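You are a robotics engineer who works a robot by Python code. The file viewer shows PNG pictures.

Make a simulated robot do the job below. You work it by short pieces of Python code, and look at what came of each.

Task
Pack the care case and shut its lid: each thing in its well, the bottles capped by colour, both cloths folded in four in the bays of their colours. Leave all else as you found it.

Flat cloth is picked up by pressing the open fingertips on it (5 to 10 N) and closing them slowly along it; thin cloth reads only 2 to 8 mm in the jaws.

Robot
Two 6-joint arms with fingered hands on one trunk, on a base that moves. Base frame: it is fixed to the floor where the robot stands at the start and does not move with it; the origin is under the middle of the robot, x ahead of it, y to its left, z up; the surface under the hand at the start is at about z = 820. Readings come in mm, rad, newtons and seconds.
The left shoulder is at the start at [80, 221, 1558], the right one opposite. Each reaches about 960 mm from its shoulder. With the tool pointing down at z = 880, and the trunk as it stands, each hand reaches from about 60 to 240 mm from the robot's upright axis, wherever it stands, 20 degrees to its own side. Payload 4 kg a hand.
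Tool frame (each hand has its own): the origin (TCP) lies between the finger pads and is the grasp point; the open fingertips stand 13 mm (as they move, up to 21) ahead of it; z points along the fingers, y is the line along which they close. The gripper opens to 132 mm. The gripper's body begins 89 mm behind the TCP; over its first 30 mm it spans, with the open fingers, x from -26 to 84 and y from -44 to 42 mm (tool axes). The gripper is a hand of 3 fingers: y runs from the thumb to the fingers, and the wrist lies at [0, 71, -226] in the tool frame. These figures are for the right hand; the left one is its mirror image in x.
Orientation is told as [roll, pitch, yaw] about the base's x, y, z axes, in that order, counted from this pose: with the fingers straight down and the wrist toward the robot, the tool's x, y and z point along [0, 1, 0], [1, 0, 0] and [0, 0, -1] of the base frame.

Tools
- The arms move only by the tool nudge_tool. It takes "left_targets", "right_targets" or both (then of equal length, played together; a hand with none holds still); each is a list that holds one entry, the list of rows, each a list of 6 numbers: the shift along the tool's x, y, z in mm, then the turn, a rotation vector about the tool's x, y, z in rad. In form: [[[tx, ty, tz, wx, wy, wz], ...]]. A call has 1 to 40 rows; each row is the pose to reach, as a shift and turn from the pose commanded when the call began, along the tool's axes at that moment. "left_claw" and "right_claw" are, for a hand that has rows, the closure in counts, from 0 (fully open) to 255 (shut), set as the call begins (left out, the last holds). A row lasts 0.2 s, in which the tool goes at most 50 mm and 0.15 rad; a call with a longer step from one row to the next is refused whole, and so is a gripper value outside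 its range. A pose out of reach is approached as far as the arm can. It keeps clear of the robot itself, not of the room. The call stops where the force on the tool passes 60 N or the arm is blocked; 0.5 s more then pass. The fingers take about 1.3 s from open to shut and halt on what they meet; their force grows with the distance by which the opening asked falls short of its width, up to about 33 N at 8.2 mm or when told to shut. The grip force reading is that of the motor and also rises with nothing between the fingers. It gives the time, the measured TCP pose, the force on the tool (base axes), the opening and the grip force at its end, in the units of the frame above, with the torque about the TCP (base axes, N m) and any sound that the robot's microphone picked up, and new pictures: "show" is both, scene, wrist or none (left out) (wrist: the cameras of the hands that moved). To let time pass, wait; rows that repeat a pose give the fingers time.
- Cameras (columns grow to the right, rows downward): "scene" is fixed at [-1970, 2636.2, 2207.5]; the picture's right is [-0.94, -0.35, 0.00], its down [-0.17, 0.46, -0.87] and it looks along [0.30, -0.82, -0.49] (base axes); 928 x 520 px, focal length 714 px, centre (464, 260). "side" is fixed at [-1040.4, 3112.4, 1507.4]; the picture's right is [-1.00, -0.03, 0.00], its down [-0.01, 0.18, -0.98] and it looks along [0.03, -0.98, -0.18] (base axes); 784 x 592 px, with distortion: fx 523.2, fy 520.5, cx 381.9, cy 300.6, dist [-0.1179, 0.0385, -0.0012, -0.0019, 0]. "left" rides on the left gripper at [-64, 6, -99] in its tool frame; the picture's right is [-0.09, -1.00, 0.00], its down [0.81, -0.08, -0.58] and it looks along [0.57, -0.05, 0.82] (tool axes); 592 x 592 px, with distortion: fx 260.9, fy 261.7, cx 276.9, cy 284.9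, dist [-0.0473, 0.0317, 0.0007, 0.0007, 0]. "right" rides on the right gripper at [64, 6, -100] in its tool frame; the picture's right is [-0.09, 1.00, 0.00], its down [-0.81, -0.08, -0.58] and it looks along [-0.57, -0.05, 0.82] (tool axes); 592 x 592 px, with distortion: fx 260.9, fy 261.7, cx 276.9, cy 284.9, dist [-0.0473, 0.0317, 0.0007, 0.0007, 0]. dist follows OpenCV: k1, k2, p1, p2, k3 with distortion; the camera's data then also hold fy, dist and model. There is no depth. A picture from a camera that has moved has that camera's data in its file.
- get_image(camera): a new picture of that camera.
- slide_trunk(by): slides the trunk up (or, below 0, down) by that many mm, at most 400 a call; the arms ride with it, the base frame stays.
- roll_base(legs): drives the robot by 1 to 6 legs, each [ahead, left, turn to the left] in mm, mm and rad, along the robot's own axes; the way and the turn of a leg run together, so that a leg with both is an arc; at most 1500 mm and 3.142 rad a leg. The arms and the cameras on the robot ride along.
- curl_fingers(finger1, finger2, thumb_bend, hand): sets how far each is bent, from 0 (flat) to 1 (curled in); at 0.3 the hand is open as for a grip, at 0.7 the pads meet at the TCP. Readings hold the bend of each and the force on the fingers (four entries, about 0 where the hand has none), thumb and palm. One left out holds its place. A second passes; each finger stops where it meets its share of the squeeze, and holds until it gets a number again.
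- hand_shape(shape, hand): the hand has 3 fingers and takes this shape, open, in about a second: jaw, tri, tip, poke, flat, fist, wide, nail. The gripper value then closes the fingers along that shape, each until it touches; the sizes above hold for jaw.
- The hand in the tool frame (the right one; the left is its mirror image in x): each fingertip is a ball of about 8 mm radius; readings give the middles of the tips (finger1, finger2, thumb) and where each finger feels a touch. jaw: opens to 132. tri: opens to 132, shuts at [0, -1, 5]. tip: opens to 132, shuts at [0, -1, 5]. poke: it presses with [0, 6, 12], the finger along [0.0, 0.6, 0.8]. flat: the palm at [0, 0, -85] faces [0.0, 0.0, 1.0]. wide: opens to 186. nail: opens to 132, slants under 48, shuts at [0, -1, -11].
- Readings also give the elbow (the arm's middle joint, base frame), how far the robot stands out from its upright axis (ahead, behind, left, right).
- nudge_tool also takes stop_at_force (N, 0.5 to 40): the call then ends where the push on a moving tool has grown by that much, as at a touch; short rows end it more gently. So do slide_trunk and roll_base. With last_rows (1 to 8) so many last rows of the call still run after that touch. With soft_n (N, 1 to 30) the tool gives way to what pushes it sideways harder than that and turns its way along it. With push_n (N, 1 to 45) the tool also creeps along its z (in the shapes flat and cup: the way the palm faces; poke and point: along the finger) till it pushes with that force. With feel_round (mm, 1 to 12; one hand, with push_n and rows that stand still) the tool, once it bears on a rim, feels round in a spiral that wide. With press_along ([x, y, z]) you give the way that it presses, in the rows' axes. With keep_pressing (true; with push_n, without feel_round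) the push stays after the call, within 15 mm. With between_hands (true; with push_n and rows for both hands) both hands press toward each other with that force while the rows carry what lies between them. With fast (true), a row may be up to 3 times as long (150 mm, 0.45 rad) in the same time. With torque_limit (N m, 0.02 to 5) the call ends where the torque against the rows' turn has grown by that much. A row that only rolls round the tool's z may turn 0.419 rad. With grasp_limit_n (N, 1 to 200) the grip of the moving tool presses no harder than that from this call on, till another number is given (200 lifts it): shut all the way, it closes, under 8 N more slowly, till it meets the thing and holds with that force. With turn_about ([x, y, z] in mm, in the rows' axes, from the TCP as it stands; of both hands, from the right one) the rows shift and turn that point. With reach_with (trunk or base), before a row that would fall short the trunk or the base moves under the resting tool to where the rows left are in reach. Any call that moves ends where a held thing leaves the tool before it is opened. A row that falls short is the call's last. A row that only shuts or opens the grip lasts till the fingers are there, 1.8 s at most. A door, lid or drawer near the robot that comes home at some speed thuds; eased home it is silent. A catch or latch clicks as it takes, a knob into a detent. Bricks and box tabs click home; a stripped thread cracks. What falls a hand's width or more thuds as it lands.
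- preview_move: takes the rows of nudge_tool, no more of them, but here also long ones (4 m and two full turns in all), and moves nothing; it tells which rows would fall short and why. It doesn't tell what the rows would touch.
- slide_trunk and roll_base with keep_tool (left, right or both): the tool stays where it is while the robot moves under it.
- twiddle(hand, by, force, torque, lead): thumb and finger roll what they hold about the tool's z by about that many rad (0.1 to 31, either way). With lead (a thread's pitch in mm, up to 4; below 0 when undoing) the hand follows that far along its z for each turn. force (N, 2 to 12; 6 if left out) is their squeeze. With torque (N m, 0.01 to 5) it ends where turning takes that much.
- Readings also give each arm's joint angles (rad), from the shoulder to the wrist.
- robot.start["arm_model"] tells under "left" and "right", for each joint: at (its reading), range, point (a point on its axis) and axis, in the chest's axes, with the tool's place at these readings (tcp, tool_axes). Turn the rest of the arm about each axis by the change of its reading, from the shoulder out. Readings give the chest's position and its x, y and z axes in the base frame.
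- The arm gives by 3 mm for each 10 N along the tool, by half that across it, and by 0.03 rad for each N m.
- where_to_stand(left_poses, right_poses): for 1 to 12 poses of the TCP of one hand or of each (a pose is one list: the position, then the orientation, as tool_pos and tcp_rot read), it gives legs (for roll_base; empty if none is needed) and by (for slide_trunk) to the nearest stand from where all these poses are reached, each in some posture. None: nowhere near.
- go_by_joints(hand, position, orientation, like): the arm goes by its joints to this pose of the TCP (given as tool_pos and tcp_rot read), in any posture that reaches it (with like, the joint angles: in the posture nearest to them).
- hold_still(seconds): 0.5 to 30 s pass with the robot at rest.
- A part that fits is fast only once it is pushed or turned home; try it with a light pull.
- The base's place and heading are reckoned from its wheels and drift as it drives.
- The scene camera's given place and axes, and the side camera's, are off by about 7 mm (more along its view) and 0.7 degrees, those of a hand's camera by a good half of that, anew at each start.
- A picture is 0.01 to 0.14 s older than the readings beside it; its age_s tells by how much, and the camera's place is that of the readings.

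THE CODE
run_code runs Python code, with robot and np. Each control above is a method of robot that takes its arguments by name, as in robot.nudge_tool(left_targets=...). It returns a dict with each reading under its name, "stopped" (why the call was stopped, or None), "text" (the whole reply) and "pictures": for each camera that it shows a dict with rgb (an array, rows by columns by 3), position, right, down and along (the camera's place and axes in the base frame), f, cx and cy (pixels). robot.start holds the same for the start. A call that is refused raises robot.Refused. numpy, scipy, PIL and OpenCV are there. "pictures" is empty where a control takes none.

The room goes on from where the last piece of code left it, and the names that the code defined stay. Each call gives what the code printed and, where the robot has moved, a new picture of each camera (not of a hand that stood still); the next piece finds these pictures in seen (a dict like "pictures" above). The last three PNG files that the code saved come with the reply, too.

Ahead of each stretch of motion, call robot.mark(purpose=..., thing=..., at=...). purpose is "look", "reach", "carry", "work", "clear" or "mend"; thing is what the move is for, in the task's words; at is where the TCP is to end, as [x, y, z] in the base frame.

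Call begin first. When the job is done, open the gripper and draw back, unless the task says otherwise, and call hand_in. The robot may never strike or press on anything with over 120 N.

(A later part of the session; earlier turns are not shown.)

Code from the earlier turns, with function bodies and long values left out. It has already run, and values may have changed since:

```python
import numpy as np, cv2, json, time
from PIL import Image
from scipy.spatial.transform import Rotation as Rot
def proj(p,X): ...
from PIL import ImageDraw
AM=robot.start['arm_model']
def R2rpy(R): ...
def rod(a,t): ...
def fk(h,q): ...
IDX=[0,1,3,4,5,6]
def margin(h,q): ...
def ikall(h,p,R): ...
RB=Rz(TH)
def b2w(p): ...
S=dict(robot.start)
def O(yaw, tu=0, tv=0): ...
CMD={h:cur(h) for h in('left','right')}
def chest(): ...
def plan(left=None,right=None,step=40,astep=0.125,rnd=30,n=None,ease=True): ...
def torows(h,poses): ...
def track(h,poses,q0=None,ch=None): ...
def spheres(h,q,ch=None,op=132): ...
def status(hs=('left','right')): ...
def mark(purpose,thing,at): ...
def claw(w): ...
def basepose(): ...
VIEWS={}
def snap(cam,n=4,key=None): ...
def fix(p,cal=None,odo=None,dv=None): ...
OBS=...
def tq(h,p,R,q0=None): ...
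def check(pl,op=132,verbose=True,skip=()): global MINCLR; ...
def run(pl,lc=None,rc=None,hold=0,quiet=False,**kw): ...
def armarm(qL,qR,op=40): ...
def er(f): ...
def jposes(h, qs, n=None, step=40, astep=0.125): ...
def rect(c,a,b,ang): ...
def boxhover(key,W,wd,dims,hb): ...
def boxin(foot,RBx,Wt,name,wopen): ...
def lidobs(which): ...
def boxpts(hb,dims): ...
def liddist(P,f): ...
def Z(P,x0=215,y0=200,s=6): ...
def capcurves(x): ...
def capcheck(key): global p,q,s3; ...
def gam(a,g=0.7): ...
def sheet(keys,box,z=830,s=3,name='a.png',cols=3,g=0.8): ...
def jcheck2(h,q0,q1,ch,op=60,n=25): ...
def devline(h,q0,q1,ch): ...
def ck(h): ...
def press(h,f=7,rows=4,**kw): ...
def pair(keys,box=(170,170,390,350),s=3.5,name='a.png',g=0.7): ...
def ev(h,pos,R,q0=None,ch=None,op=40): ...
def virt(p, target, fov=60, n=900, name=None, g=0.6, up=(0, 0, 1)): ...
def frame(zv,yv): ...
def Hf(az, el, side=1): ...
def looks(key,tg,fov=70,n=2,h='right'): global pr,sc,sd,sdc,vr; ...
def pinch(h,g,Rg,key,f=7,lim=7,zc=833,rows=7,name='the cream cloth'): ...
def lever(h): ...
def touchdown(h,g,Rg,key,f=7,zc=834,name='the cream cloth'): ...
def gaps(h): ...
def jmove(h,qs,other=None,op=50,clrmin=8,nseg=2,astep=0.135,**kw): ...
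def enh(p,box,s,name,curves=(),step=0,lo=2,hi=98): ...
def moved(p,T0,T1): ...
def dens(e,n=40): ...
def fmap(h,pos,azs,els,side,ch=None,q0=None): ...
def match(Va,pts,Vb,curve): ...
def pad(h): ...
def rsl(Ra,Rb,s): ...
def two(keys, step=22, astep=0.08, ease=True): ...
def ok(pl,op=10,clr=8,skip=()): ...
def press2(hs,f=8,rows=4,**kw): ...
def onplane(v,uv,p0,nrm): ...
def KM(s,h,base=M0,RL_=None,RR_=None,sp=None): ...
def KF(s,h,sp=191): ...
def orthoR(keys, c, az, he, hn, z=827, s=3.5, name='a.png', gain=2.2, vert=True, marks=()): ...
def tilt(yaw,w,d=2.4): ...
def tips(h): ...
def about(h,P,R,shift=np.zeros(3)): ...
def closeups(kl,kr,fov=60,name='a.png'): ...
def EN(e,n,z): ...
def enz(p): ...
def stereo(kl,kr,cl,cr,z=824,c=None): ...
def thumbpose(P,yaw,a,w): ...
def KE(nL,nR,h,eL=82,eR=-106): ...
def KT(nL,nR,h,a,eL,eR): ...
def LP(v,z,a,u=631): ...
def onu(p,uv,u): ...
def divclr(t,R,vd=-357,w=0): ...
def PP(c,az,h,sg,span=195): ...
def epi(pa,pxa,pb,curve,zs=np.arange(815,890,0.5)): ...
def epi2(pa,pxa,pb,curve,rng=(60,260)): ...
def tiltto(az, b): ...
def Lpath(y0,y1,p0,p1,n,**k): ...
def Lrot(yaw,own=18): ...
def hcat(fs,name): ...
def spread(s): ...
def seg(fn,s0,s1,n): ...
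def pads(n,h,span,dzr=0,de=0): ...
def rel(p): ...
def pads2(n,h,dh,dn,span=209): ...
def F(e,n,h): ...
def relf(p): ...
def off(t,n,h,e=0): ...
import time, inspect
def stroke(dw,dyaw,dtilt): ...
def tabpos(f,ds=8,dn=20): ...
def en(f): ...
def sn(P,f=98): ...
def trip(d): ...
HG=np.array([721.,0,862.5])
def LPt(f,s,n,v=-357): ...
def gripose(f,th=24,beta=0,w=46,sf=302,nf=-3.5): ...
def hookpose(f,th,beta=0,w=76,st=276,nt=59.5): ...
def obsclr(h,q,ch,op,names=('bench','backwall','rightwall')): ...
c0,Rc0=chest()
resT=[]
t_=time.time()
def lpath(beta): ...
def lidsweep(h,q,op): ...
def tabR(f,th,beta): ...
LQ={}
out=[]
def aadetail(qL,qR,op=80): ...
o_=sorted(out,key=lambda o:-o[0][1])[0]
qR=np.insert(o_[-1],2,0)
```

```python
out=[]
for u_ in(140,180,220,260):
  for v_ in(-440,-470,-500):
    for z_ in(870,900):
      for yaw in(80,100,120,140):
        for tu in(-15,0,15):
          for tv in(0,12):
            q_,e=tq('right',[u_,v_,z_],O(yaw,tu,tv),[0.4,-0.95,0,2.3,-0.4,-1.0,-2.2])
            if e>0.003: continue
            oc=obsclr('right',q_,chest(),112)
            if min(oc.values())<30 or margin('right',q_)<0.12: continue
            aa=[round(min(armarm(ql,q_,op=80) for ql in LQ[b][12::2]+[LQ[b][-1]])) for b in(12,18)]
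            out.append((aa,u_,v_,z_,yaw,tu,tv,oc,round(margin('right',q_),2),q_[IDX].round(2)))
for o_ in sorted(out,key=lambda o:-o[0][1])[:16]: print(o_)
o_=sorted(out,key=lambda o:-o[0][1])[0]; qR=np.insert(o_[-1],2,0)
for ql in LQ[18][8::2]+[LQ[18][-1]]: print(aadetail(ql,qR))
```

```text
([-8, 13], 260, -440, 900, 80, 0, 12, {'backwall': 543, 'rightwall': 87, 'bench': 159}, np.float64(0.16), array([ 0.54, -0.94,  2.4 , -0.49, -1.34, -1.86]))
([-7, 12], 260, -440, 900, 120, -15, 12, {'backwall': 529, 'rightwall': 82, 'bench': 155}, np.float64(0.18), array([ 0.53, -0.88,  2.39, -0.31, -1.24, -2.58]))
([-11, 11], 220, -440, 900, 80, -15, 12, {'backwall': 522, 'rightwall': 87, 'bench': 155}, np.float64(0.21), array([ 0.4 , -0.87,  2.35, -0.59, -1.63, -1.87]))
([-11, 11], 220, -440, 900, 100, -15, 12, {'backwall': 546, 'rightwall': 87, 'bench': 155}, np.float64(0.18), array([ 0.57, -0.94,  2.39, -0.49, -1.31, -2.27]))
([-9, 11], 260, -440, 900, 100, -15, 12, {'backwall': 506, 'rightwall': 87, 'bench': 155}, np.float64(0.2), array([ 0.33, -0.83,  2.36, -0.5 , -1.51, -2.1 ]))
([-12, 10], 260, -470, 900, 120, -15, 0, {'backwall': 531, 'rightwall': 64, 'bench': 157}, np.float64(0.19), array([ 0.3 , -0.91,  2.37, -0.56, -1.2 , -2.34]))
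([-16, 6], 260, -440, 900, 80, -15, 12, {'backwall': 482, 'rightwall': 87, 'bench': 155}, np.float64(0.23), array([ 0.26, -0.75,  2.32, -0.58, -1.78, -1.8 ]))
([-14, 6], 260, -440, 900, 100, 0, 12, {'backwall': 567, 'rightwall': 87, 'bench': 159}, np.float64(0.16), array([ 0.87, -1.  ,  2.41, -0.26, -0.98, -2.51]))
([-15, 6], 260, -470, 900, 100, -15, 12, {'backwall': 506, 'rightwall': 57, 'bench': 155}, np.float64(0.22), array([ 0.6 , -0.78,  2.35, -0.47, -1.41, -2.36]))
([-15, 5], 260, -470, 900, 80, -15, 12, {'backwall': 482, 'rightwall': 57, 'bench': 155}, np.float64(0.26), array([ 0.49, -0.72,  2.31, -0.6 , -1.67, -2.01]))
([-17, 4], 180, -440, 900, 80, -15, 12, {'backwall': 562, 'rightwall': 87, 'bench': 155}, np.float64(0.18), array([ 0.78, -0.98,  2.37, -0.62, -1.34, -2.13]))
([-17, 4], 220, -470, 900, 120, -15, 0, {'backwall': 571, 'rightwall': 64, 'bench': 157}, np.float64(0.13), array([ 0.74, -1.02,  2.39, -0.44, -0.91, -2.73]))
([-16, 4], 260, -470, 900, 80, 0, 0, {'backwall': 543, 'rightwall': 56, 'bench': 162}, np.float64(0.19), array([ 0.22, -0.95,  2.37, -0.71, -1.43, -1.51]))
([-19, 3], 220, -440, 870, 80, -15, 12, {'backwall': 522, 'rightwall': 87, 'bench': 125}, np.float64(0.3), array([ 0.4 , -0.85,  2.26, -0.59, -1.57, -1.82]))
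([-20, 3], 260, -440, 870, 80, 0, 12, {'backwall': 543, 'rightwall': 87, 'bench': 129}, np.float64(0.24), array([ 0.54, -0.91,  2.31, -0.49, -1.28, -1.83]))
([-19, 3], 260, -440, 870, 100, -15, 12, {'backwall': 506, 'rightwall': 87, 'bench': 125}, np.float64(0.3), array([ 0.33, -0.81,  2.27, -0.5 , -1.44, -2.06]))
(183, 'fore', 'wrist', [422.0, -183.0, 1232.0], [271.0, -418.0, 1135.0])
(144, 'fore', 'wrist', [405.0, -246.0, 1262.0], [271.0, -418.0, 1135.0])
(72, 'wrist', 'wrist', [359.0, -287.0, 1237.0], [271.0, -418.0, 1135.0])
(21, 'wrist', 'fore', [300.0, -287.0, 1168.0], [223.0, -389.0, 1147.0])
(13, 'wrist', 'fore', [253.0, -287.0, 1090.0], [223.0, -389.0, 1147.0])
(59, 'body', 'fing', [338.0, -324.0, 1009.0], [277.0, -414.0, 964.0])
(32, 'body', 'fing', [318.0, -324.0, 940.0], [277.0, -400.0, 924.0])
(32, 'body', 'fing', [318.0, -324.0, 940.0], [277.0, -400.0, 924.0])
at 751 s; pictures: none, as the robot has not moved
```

```python
BETA=20; VT=-352.
def LPt(f,s,n,v=None): return HG+er(f)*s+en(f)*n+[0,VT if v is None else v,0]
def gripose(f,th=24,beta=BETA,w=46,sf=303,nf=-3.5):
    R_=tabR(f,th,beta); return LPt(f,sf,nf)-R_@np.array([0,w/2+8,5.]),R_
def hookpose(f,th,beta=BETA,w=76,st=276,nt=59.5):
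    R_=tabR(f,th,beta); return LPt(f,st,nt,VT-9*np.sin(np.radians(th))/np.sin(np.radians(24)))-R_@np.array([0,-w/2-8,4.]),R_
def tipsn(pose,w,f):
    t_,R_=pose; return [sn(t_+R_@np.array(x),f).tolist() for x in([-12,w/2+8,5],[12,w/2+8,5],[0,-w/2-8,4])]
print(tipsn(gripose(0),46,0)); print(tipsn(hookpose(98,0),76,98)); print(tipsn(gripose(85),76,88))
PRE=hookpose(98,0,st=330,nt=62); print(PRE[0],np.degrees(R2rpy(PRE[1])))
qpre,e=tq('left',*PRE,[-0.58,0.89,0,1.29,-0.09,-1.56,-2.46]); qn=np.array(S['left_joint angles']); print(qn,qpre,e)
RPARK=(np.array([320,-470,930.]),O(100,0,10)); qRp,_=tq('right',*RPARK)
c0,Rc0=chest()
def pathq(qs,n=40):
    Q=np.vstack([np.linspace(a,b,60,endpoint=False) for a,b in zip(qs[:-1],qs[1:])]+[qs[-1]]); Q2=Q.copy()
    for i in range(len(Q)):
        k=min(15,i,len(Q)-1-i); Q2[i]=Q[i-k:i+k+1].mean(0)
    return Q2[np.linspace(0,len(Q)-1,n).astype(int)]
LO=np.array([v[0] for v in OBS.values()],float); HI=np.array([v[1] for v in OBS.values()],float)
SRp=spheres('right',qRp,op=112)+spheres('right',np.array(S['right_joint angles']),op=112); CR=np.array([s[1] for s in SRp]); rR=np.array([s[2] for s in SRp])
def evalq(q_):
    sp=spheres('left',q_,(c0,Rc0),op=70); C_=np.array([s[1] for s in sp]); r_s=np.array([s[2] for s in sp])
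    d=(np.linalg.norm(np.maximum(np.maximum(LO[None]-C_[:,None],C_[:,None]-HI[None]),0),axis=2)-r_s[:,None]).min()
    return min(d,(np.linalg.norm(C_[:,None]-CR[None],axis=2)-r_s[:,None]-rR[None]).min())
def costv(x,verbose=False):
    v1=np.insert(x[:6],2,0); v2=np.insert(x[6:],2,0); Q=pathq([qn,v1,v2,qpre],25)
    F=[fk('left',q_)[:2] for q_ in Q]; P_=np.array([c0+Rc0@f_[0] for f_ in F]); L_=np.linalg.norm(np.diff(P_,axis=0),axis=1).sum()
    A_=sum(np.linalg.norm(Rot.from_matrix(a[1].T@b[1]).as_rotvec()) for a,b in zip(F[:-1],F[1:]))
    cl=np.array([evalq(q_) for q_ in Q]); need=np.minimum(45,np.minimum(12+10*np.arange(25),22+8*np.arange(25)[::-1]))
    mg=min(margin('left',q_) for q_ in Q)
    if verbose: print(round(L_),round(A_,2),cl.round(0),mg,P_[::3].round(0).tolist())
    return L_+150*A_+20*np.maximum(need-cl,0).sum()+3000*max(0.15-mg,0)
from scipy.optimize import minimize
x0=np.array([-0.7,0.3,1.7,0.3,-1.6,1.3, -0.55,0.4,1.9,0,-1.7,-1.2]); costv(x0,True)
t_=time.time(); rs=minimize(costv,x0,method='Nelder-Mead',options=dict(maxfev=500,adaptive=True,initial_simplex=np.vstack([x0,x0+0.2*np.eye(12)]))); print(rs.x.round(2),time.time()-t_); costv(rs.x,True)
```

```text
[[298.9, -3.5, -340.7], [307.1, -3.5, -363.3], [280.2, 53.5, -360.3]]
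[[271.0, -32.5, -341.1], [279.2, -32.5, -363.6], [276.0, 59.5, -352.0]]
[[303.3, -33.1, -338.6], [311.5, -33.6, -361.2], [277.6, 52.8, -362.4]]
[ 783.29 -350.63 1190.78] [ 20.  -8. 180.]
[-0.76  0.6   0.    1.06  0.52 -1.17  2.28] [-0.56  0.86  0.    1.31 -0.06 -1.54 -2.45] 1.081913978798553e-06
400 4.81 [ -4.  -3.   1.   7.  -3.  -9.  -2.   3.  -8.  -9.  -9. -10.   8.  16.  16.  16.  13.   7.  -5.  -9.  -9.  -5.   2.   9.  21.] 0.3240104036734439 [[651.0, -427.0, 945.0], [675.0, -381.0, 962.0], [687.0, -339.0, 993.0], [715.0, -327.0, 1050.0], [737.0, -356.0, 1133.0], [714.0, -358.0, 1169.0], [718.0, -356.0, 1169.0], [746.0, -362.0, 1173.0], [783.0, -351.0, 1191.0]]
[-0.97  0.18  1.98  0.28 -1.76  1.23 -0.46  0.62  1.93  0.14 -1.88 -0.97] 11.888534784317017
573 4.86 [-4. 16. 41. 55. 64. 60. 46. 45. 52. 67. 87. 72. 78. 63. 69. 83. 94. 95. 85. 78. 65. 53. 41. 30. 21.] 0.150079883890204 [[651.0, -427.0, 945.0], [622.0, -411.0, 973.0], [578.0, -392.0, 1019.0], [591.0, -388.0, 1093.0], [679.0, -394.0, 1205.0], [731.0, -358.0, 1284.0], [752.0, -349.0, 1281.0], [763.0, -362.0, 1234.0], [783.0, -351.0, 1191.0]]
at 751 s; pictures: none, as the robot has not moved
```

```python
def gripose(f,th=24,beta=BETA,w=52,sf=305,nf=-3.5):
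    R_=tabR(f,th,beta); return LPt(f,sf,nf)-R_@np.array([0,w/2+8,5.]),R_
qs_=[qn,np.insert(rs.x[:6],2,0),np.insert(rs.x[6:],2,0),qpre]
wps=jposes('left',qs_); pl=plan(left=wps,step=42,astep=0.135,rnd=0); n_=len(pl['left']); nh=n_//2
plr=plan(right=[RPARK],n=nh)['right']; pl['right']=plr+[plr[-1]]*(n_-nh)
res=check(pl,op=76); print(n_,MINCLR,res['left'][-1][0].round(2),qpre.round(2))
print([round(evalq(q_)) for q_,e in res['left']])
seg1={k:v[:nh] for k,v in pl.items()}; seg2={'left':pl['left'][nh:]}
print(np.linalg.norm(Rot.from_matrix(CMD['left'][1].T@seg1['left'][-1][1]).as_rotvec()),np.linalg.norm(Rot.from_matrix(seg1['left'][-1][1].T@seg2['left'][-1][1]).as_rotvec()))
pv=robot.preview_move(**{k+'_targets':[torows(k,v)] for k,v in seg1.items()}); print(pv['text'].split('fingertips')[0])
if 'short' not in pv['text'] and MINCLR>-6 and max(e for tr in res.values() for q_,e in tr)<0.01:
    mark('reach',"the lid's tab",PRE[0])
    r=run(seg1,lc=claw(78),quiet=True)
    if not r['stopped']:
        pv=robot.preview_move(left_targets=[torows('left',seg2['left'])]); print(pv['text'].split('fingertips')[0],S['left_joint angles'],res['left'][nh-1][0].round(2))
        if 'short' not in pv['text'] and np.abs(np.array(S['left_joint angles'])-res['left'][nh-1][0]).max()<0.2:
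            r=run(seg2); print(S['left_joint angles'],chest()[0]); status(['right'])
```

```text
left 40 rows; ikerr 0.000 margin 0.15 dq 0.15 qend [-0.56  0.86  1.31 -0.06 -1.54 -2.45] {'backwall': (28, 'body', 39), 'lid1': (35, 'cam', 0), 'lid2': (0, 'cam', 0), 'lid3': (18, 'cam', 0)}
right 40 rows; ikerr 0.000 margin 0.10 dq 0.04 qend [ 0.54 -0.81  2.46 -0.39 -1.29 -2.24] {'bottles': (42, 'fing', 0)}
 arm-arm (78, 'body', 'wrist', 10)
40 0.16764787614511079 [-0.56  0.86  0.    1.31 -0.06 -1.54 -2.45] [-0.56  0.86  0.    1.31 -0.06 -1.54 -2.45]
[0, 14, 30, 47, 53, 58, 66, 59, 49, 45, 47, 52, 62, 72, 88, 79, 71, 74, 82, 69, 62, 61, 66, 75, 83, 91, 95, 96, 89, 84, 79, 72, 64, 56, 48, 40, 33, 26, 22, 21]
2.4556379966725284 2.3539187605444267
right hand would fall short: row 11, 12, 13, 14, 15, 16, 17, 18, 19, 20 (row 11: the arm would meet the robot's body; short by 7.0 mm and 0.052 rad; no clear posture reaches the last pose from here; it does with the base -71.0 mm ahead and -71.0 to the left; it does with the tool turned by [-0.227, -0.122, 0.0] rad about the base axes; with reach_with the robot looks for a place from which the rows are in reach)
left
at 751 s; pictures: scene, side
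```

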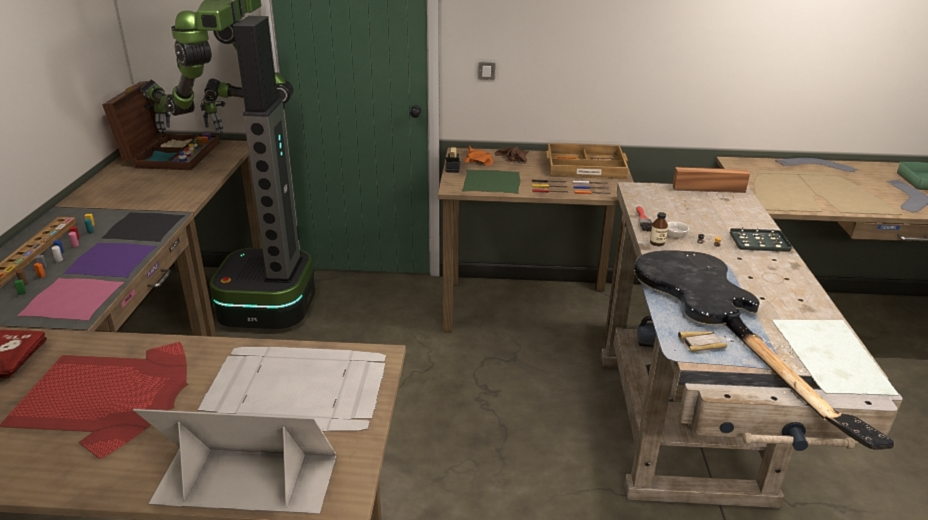

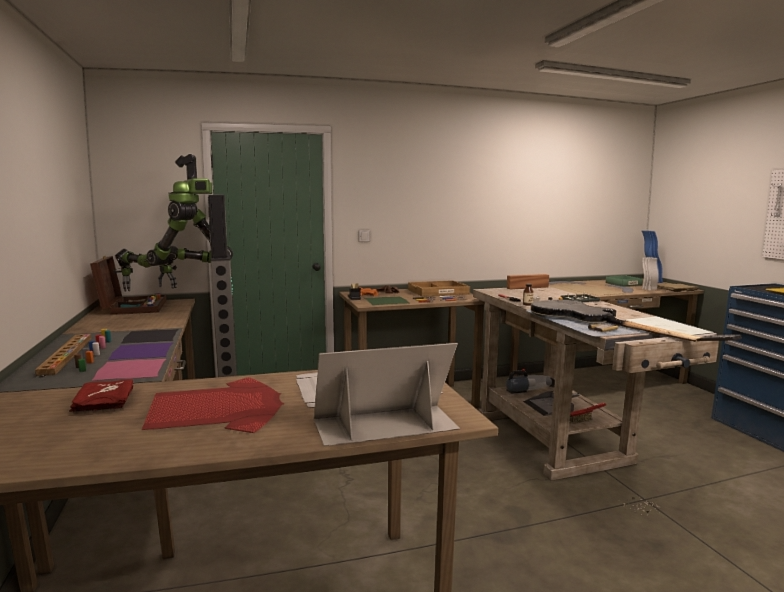

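```python
P_=[hookpose(98,0),hookpose(93,10)]+[gripose(f) for f in np.linspace(85,0,18)]
tr=track('left',P_,qpre); LQ20=[q_ for q_,e in tr]; print(max(e for _,e in tr),min(margin('left',q_) for q_ in LQ20))
def wpose(ps): return [float(x) for x in np.r_[b2w(ps[0]),R2rpy(RB@ps[1])]]
print(robot.where_to_stand(left_poses=[wpose(p_) for p_ in P_[::2]+[P_[-1]]])['text'][:300])
out=[]
for u_ in(300,325,350,370):
  for v_ in(-440,-465,-490,-515):
    for z_ in(880,905,930):
      for yaw in(70,85,100,120):
        for tu in(-12,0):
          for tv in(-10,0,10):
            q_,e=tq('right',[u_,v_,z_],O(yaw,tu,tv))
            if e>0.003 or q_[0]>0.42 or margin('right',q_)<0.1: continue
            oc=obsclr('right',q_,chest(),112); ls=lidsweep('right',q_,112)
            if min(oc.values())<28 or ls<20: continue
            aa=round(min(armarm(ql,q_,op=80) for ql in LQ20[10:]))
            out.append((aa,u_,v_,z_,yaw,tu,tv,oc['rightwall'],ls,round(margin('right',q_),2),q_[IDX].round(2)))
k_=0
for o_ in sorted(out,key=lambda o:-o[0])[:60]:
    plr=plan(right=[(np.array(o_[1:4],float),O(*o_[4:7]))])['right']
    pv=robot.preview_move(right_targets=[torows('right',plr)])
    if 'short' not in pv['text']:
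        print(o_); k_+=1
        if k_>9: break
```

```text
9.907215346549194e-05 0.2349177459326992
legs: [[0.0, -75.0, 0.0]]
by: -100.0
(18, 325, -440, 930, 85, 0, 10, 87, 80, np.float64(0.12), array([ 0.18, -0.77,  2.45, -0.53, -1.63, -1.72]))
(17, 300, -440, 930, 100, -12, 10, 88, 96, np.float64(0.13), array([ 0.18, -0.75,  2.43, -0.52, -1.65, -2.02]))
(17, 350, -440, 930, 100, 0, 10, 88, 58, np.float64(0.13), array([ 0.18, -0.75,  2.44, -0.48, -1.48, -1.92]))
(16, 325, -440, 930, 70, 0, 10, 91, 64, np.float64(0.14), array([ 0.19, -0.71,  2.42, -0.54, -1.82, -1.54]))
at 751 s; pictures: scene, side
```

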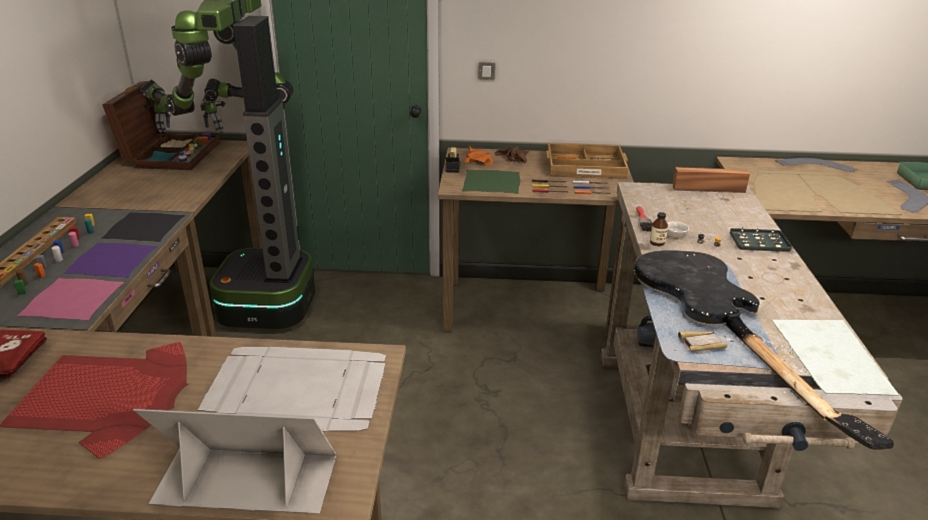

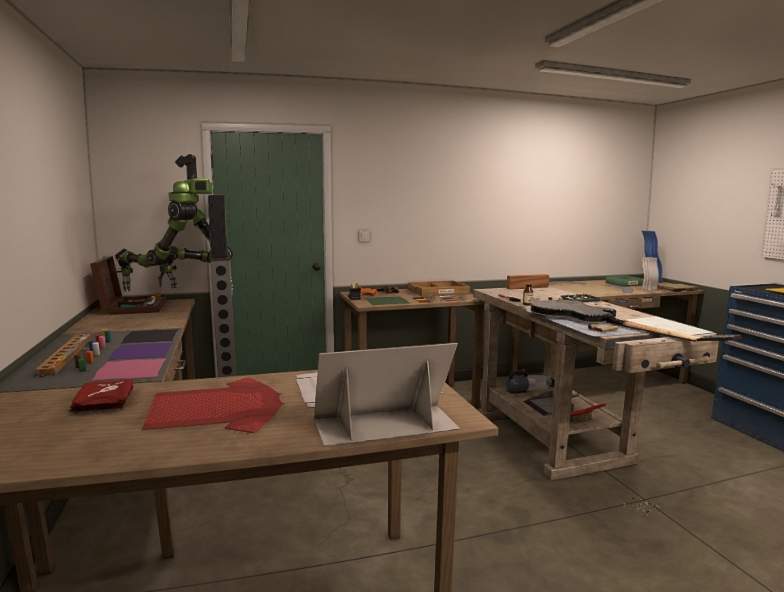

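```python
for nm,p_ in [('pre',PRE),('hook',hookpose(98,0))]+[(f,gripose(f)) for f in(85,70,55,40,30,20,10,5,0)]:
    print(nm,p_[0].round(0),robot.where_to_stand(left_poses=[wpose(p_)])['text'].replace('\n',' '))
print(basepose(),S['stands out'])
```

```text
pre [ 783. -351. 1191.] legs: [[0.0, -75.0, 0.0]] by: 0.0
hook [ 773. -351. 1138.] legs: [[75.0, 0.0, 0.0]] by: 0.0
85 [ 725. -355. 1160.] legs: [[75.0, 0.0, 0.0]] by: 0.0
70 [ 647. -355. 1151.] legs: [] by: 0.0
55 [ 575. -355. 1122.] legs: [] by: 0.0
40 [ 513. -355. 1076.] legs: [] by: 0.0
30 [ 479. -355. 1036.] legs: [] by: 0.0
20 [ 453. -355.  992.] legs: [] by: 0.0
10 [ 434. -355.  943.] legs: [] by: 0.0
5 [ 428. -355.  918.] legs: [] by: -100.0
0 [ 425. -355.  892.] legs: [] by: -100.0
(array([ 152.57, -164.95]), np.float64(0.0010000000000000009)) [598.0, 290.0, 320.0, 331.0]
at 751 s; pictures: scene, side
```

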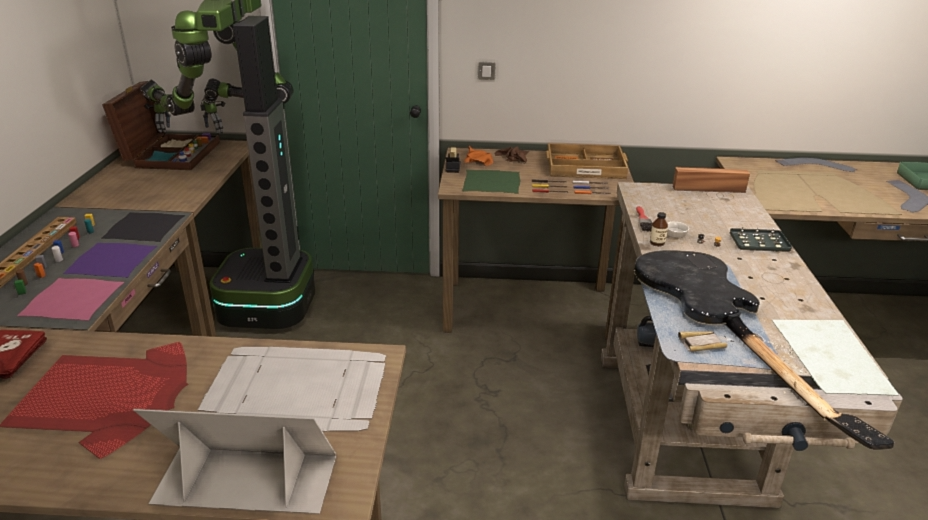

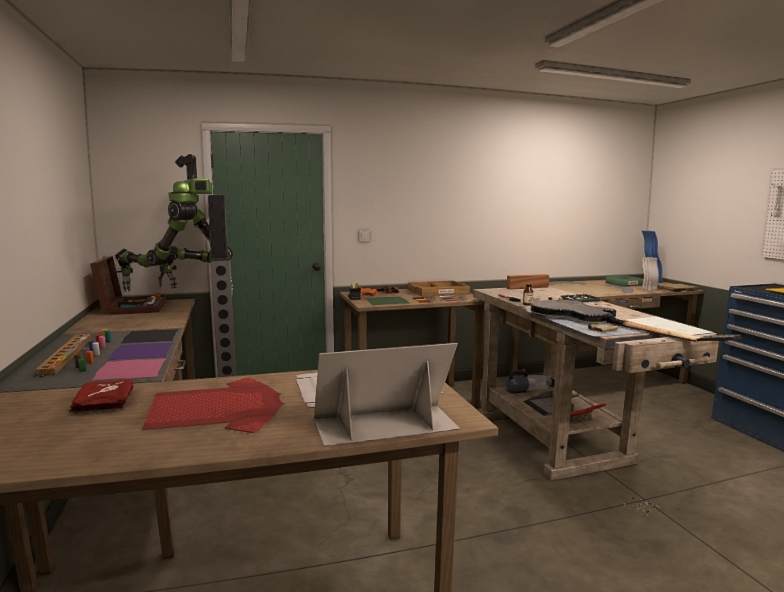

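```python
def torows_uw(h,poses):
    rows=np.array(torows(h,poses)); prev=np.zeros(3)
    for r_w in rows:
        rv=r_w[3:].copy(); a_=np.linalg.norm(rv)
        if a_>1e-6:
            c_s=[rv*(1+k*2*np.pi/a_) for k in(-1,0,1)]; rv=min(c_s,key=lambda x:np.linalg.norm(x-prev))
        r_w[3:]=rv; prev=rv
    return rows.tolist()
RPARK=(np.array([325,-440,930.]),O(92,0,10))
Lp=pl['left'][1::2]+[hookpose(98,0),hookpose(93,10)]+[gripose(f) for f in np.linspace(85,0,18)]
plr=plan(right=[RPARK],n=10)['right']; Rp=plr+[plr[-1]]*(len(Lp)-10)
rw=torows_uw('left',Lp); print(len(Lp),np.linalg.norm(np.diff(np.array(rw)[:,3:],axis=0),axis=1).round(2))
pv=robot.preview_move(left_targets=[rw],right_targets=[torows('right',Rp)]); print(pv['text'][:900])
```

```text
40 [0.25 0.26 0.26 0.25 0.25 0.25 0.26 0.25 0.25 0.25 0.26 0.27 0.28 0.28 0.29 0.32 0.35 0.41 0.25 0.   0.3  0.39 0.29 0.3  0.31 0.32 0.32 0.33 0.33 0.33 0.33 0.33 0.32
 0.31 0.3  0.29 0.28 0.27 0.26]
right hand would fall short: row 10, 11, 12, 13, 14, 15, 16, 17, 18, 19, 20, 21, 22, 23, 24, 25, 26, 27, 28, 29, 30, 31, 32, 33, 34, 35, 36, 37, 38, 39, 40 (row 10: the arm would meet the robot's body; short by 3.0 mm and 0.035 rad; the last pose is in reach with the trunk moved by 50.0 mm; with reach_with the robot looks for a place from which the rows are in reach)
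left fingertips at the last pose, as now bent (base frame): [[501.0, -199.0, 855.0], [499.0, -223.0, 855.0], [528.0, -212.0, 920.0]]
right fingertips at the last pose, as now bent (base frame): [[408.0, -267.0, 934.0], [431.0, -259.0, 935.0], [461.0, -381.0, 913.0]]
at 751 s; pictures: scene, side
```

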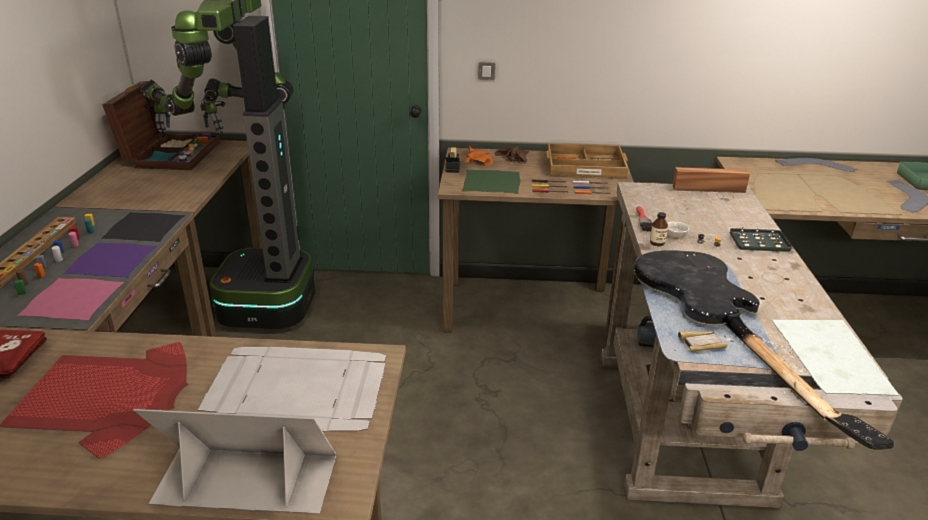

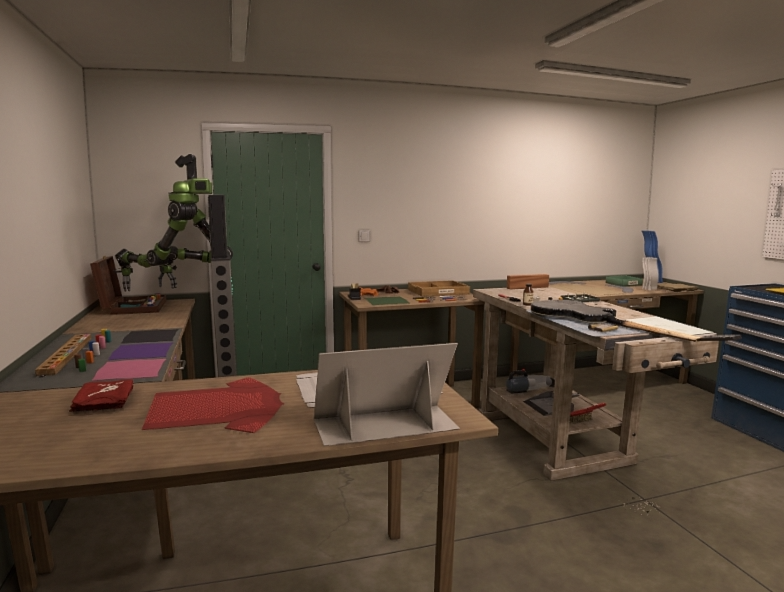

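```python
out=[]
for wu in(300,320,340):
  for wz in(1140,1160,1180):
    for yaw in(90,110,130):
      for tu in(-15,-7,0):
        for tv in(-12,-5,0):
            R_=O(yaw,tu,tv); t_=np.array([wu,-400-(wu-300)*0.15,wz])-R_@np.array([0,71,-226.])
            q_,e=tq('right',t_,R_)
            if e>0.003 or margin('right',q_)<0.1: continue
            oc=obsclr('right',q_,chest(),112); ls=lidsweep('right',q_,112)
            if min(oc.values())<28 or ls<25: continue
            aa=[round(armarm(ql,q_,op=80)) for ql in LQ20[10:]]
            out.append((min(aa),aa[-1],t_.round(0),yaw,tu,tv,oc['rightwall'],ls,round(margin('right',q_),2),q_[IDX].round(2)))
k_=0
for o_ in sorted(out,key=lambda o:-(o[0]+0.2*min(o[1],60)))[:50]:
    plr=plan(right=[(o_[2],O(*o_[3:6]))])['right']
    pv=robot.preview_move(right_targets=[torows('right',plr)])
    if 'short' not in pv['text']:
        print(o_); k_+=1
        if k_>9: break
```

```text
(14, 80, array([ 263., -493.,  949.]), 90, -15, -5, 31, 131, np.float64(0.12), array([ 0.14, -0.81,  2.44, -0.82, -1.7 , -1.9 ]))
(14, 63, array([ 262., -474.,  942.]), 90, -15, 0, 51, 130, np.float64(0.12), array([ 0.14, -0.81,  2.44, -0.74, -1.72, -1.89]))
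(14, 75, array([ 293., -493.,  943.]), 90, -7, -5, 31, 117, np.float64(0.12), array([ 0.14, -0.81,  2.44, -0.79, -1.6 , -1.8 ]))
(14, 74, array([ 320., -493.,  941.]), 90, 0, -5, 31, 89, np.float64(0.12), array([ 0.14, -0.81,  2.44, -0.78, -1.52, -1.72]))
(14, 73, array([ 287., -489.,  942.]), 110, -15, -5, 40, 107, np.float64(0.12), array([ 0.14, -0.81,  2.44, -0.72, -1.5 , -2.17]))
(14, 69, array([ 317., -489.,  939.]), 110, -7, -5, 40, 83, np.float64(0.12), array([ 0.14, -0.81,  2.44, -0.71, -1.39, -2.08]))
(14, 71, array([ 344., -489.,  941.]), 110, 0, -5, 40, 57, np.float64(0.12), array([ 0.14, -0.81,  2.44, -0.72, -1.3 , -1.99]))
(14, 87, array([ 310., -503.,  946.]), 130, -15, -12, 37, 72, np.float64(0.12), array([ 0.14, -0.81,  2.44, -0.68, -1.3 , -2.48]))
(14, 64, array([ 307., -477.,  935.]), 130, -15, -5, 63, 73, np.float64(0.12), array([ 0.14, -0.81,  2.44, -0.57, -1.33, -2.46]))
(14, 85, array([ 340., -503.,  946.]), 130, -7, -12, 37, 44, np.float64(0.12), array([ 0.14, -0.81,  2.44, -0.69, -1.19, -2.39]))
at 751 s; pictures: scene, side
```

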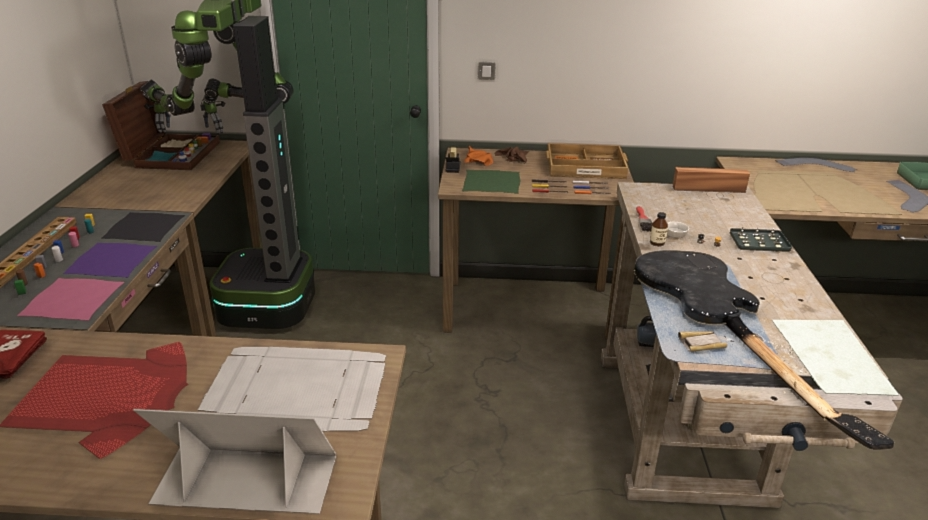

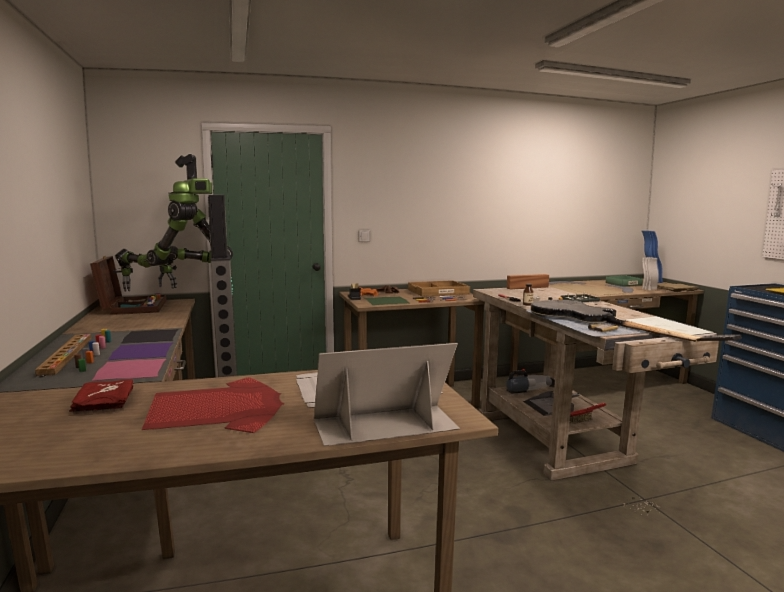

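```python
RPARK=(np.array([344,-486,941.]),O(112,0,-4))
plr=plan(right=[RPARK],n=14)['right']; pl['right']=plr+[plr[-1]]*(n_-14)
res=check(pl,op=78); print(n_,MINCLR)
seg1={k:v[:nh] for k,v in pl.items()}; seg2={'left':pl['left'][nh:]}
pv=robot.preview_move(**{k+'_targets':[torows(k,v)] for k,v in seg1.items()}); print(pv['text'].split('fingertips')[0])
if 'short' not in pv['text'] and MINCLR>-6 and max(e for tr in res.values() for q_,e in tr)<0.01:
    mark('reach',"the lid's tab",PRE[0])
    r=run(seg1,lc=claw(78),quiet=True)
    if not r['stopped']:
        pv=robot.preview_move(left_targets=[torows('left',seg2['left'])]); print(pv['text'].split('fingertips')[0],S['left_joint angles'],res['left'][nh-1][0].round(2))
        if 'short' not in pv['text'] and np.abs(np.array(S['left_joint angles'])-res['left'][nh-1][0]).max()<0.2:
            r=run(seg2); print(S['left_joint angles'],chest()[0]); status(['right'])
```

```text
left 40 rows; ikerr 0.000 margin 0.15 dq 0.15 qend [-0.56  0.86  1.31 -0.06 -1.54 -2.45] {'backwall': (28, 'body', 39), 'lid1': (35, 'cam', 0), 'lid2': (0, 'cam', 0), 'lid3': (18, 'cam', 0)}
right 40 rows; ikerr 0.000 margin 0.11 dq 0.03 qend [ 0.16 -0.82  2.45 -0.68 -1.27 -2.04] {'bottles': (42, 'fing', 0)}
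 arm-arm (79, 'body', 'wrist', 10)
40 0.16764787614511079
every row is in reach
left 
every row is in reach
left  [-0.693, 0.408, 0.0, 1.958, 0.211, -1.827, 0.045] [-0.7   0.42  0.    1.95  0.2  -1.83  0.05]
left pos [ 784.1 -349.9 1185.4] rpy [ 20.2  -8.3 179.4] F [-0.4 -0.8  0.2] M [ 0.01 -0.    0.  ] w 76.8 gf 0.0 dcmd [ 0.9  0.8 -5.4]
[-0.559, 0.852, 0.0, 1.33, -0.052, -1.545, -2.459] [ 148.63 -168.55 1459.7 ]
right pos [ 344.5 -485.   938.8] rpy [  1.4   3.7 112.1] F [-0.  -0.1 -0.7] M [-0.05 -0.02 -0.04] w 112.2 gf 0.0 dcmd [ 0.5  1.  -2.2]
at 759 s; pictures: scene, right, left, side
```

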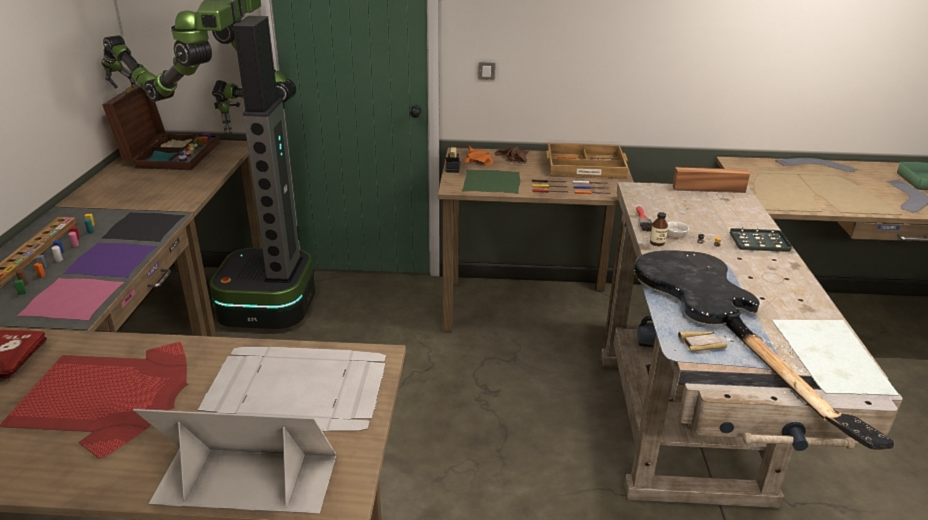

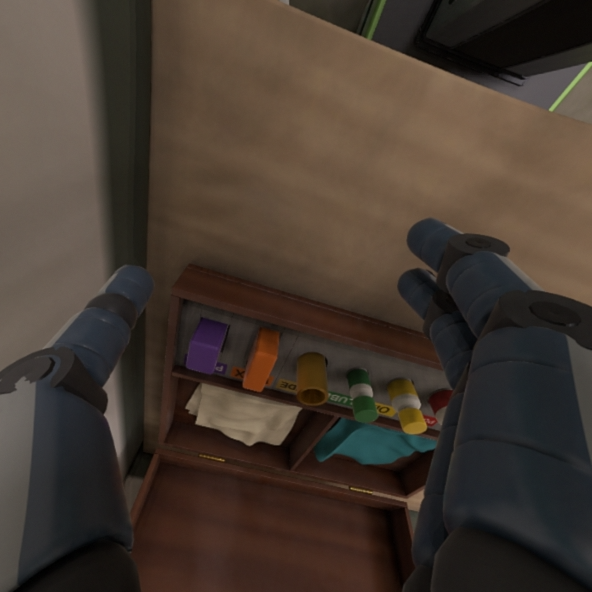

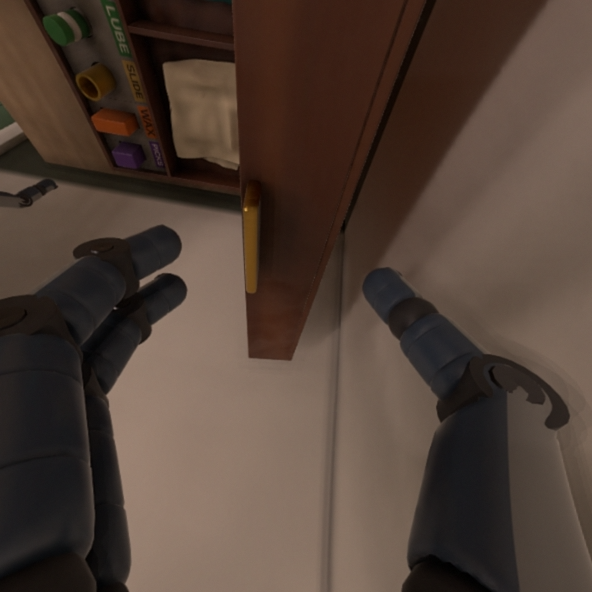

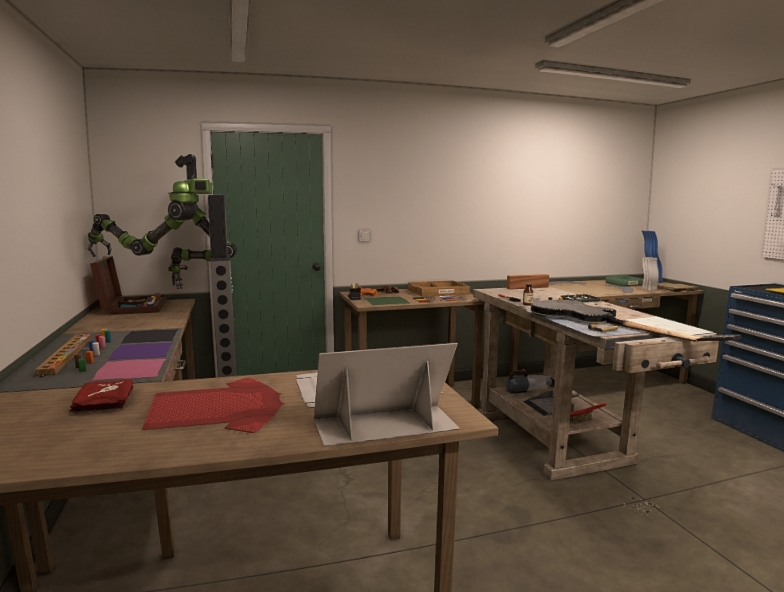

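```python
snap('left',6,'r1l'); snap('right',6,'r1r')
def lidlines(f,H=None,s1=289.5,n0=1.5,n1=51,nt=3.5,tt=6,st=310,va=-156,vb=-555):
    H=HG if H is None else H
    Pp=lambda s,n,v: H+er(f)*s+en(f)*n+[0,v,0]
    def seg(a,b): return np.linspace(a,b,30)
    L_=[seg(Pp(s1,n0,va),Pp(s1,n0,vb)),seg(Pp(s1,n1,va),Pp(s1,n1,vb)),seg(Pp(s1,n0,vb),Pp(s1,n1,vb)),seg(Pp(s1,n0,va),Pp(s1,n1,va))]
    for n_1 in(nt,nt+tt): L_+= [seg(Pp(st,n_1,-327),Pp(st,n_1,-387)),seg(Pp(s1,n_1,-327),Pp(st,n_1,-327)),seg(Pp(s1,n_1,-387),Pp(st,n_1,-387))]
    return L_
def drawl(p_,Ls,box,sc_,name,g=0.55,col=(0,255,0,140)):
    x0,y0,x1,y1=box; im=np.clip(255*(p_['rgb'][y0:y1,x0:x1]/255.)**g,0,255).astype(np.uint8); I=Image.fromarray(im).resize(((x1-x0)*sc_,(y1-y0)*sc_),Image.BICUBIC); D=ImageDraw.Draw(I,'RGBA')
    for L_ in Ls:
        m_=(L_-p_['position'])@p_['along']>0.55*np.linalg.norm(L_-p_['position'],axis=1)
        if m_.sum()<2: continue
        uv=(proj(p_,L_[m_])-[x0,y0]+0.5)*sc_; D.line([tuple(x) for x in uv],fill=col,width=1)
    for x in range((x0//20+1)*20,x1,20): D.text(((x-x0+0.5)*sc_,2),'|%d'%x,fill=(0,255,255,255))
    for y in range((y0//20+1)*20,y1,20): D.text((2,(y-y0+0.5)*sc_-5),'-%d'%y,fill=(255,255,0,255))
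    if name: I.save(name)
    return np.array(I)
pL=fix(VIEWS['r1l']); _=drawl(pL,lidlines(98),(190,100,420,380),5,'a.png')
pR=fix(VIEWS['r1r']); sg=lambda a,b: np.linspace(np.array(a,float),np.array(b,float),40)
_=drawl(pR,[sg([721,-156,862.5],[721,-556,862.5]),sg([431,-156,862],[431,-556,862]),sg([431,-156,818.1],[431,-556,818.1]),sg([431,-555,862],[719,-555,862]),sg([431,-555,862],[431,-555,818])],(130,240,460,530),4,'b.png')
```

```text
at 759 s; pictures: a.png, b.png
```

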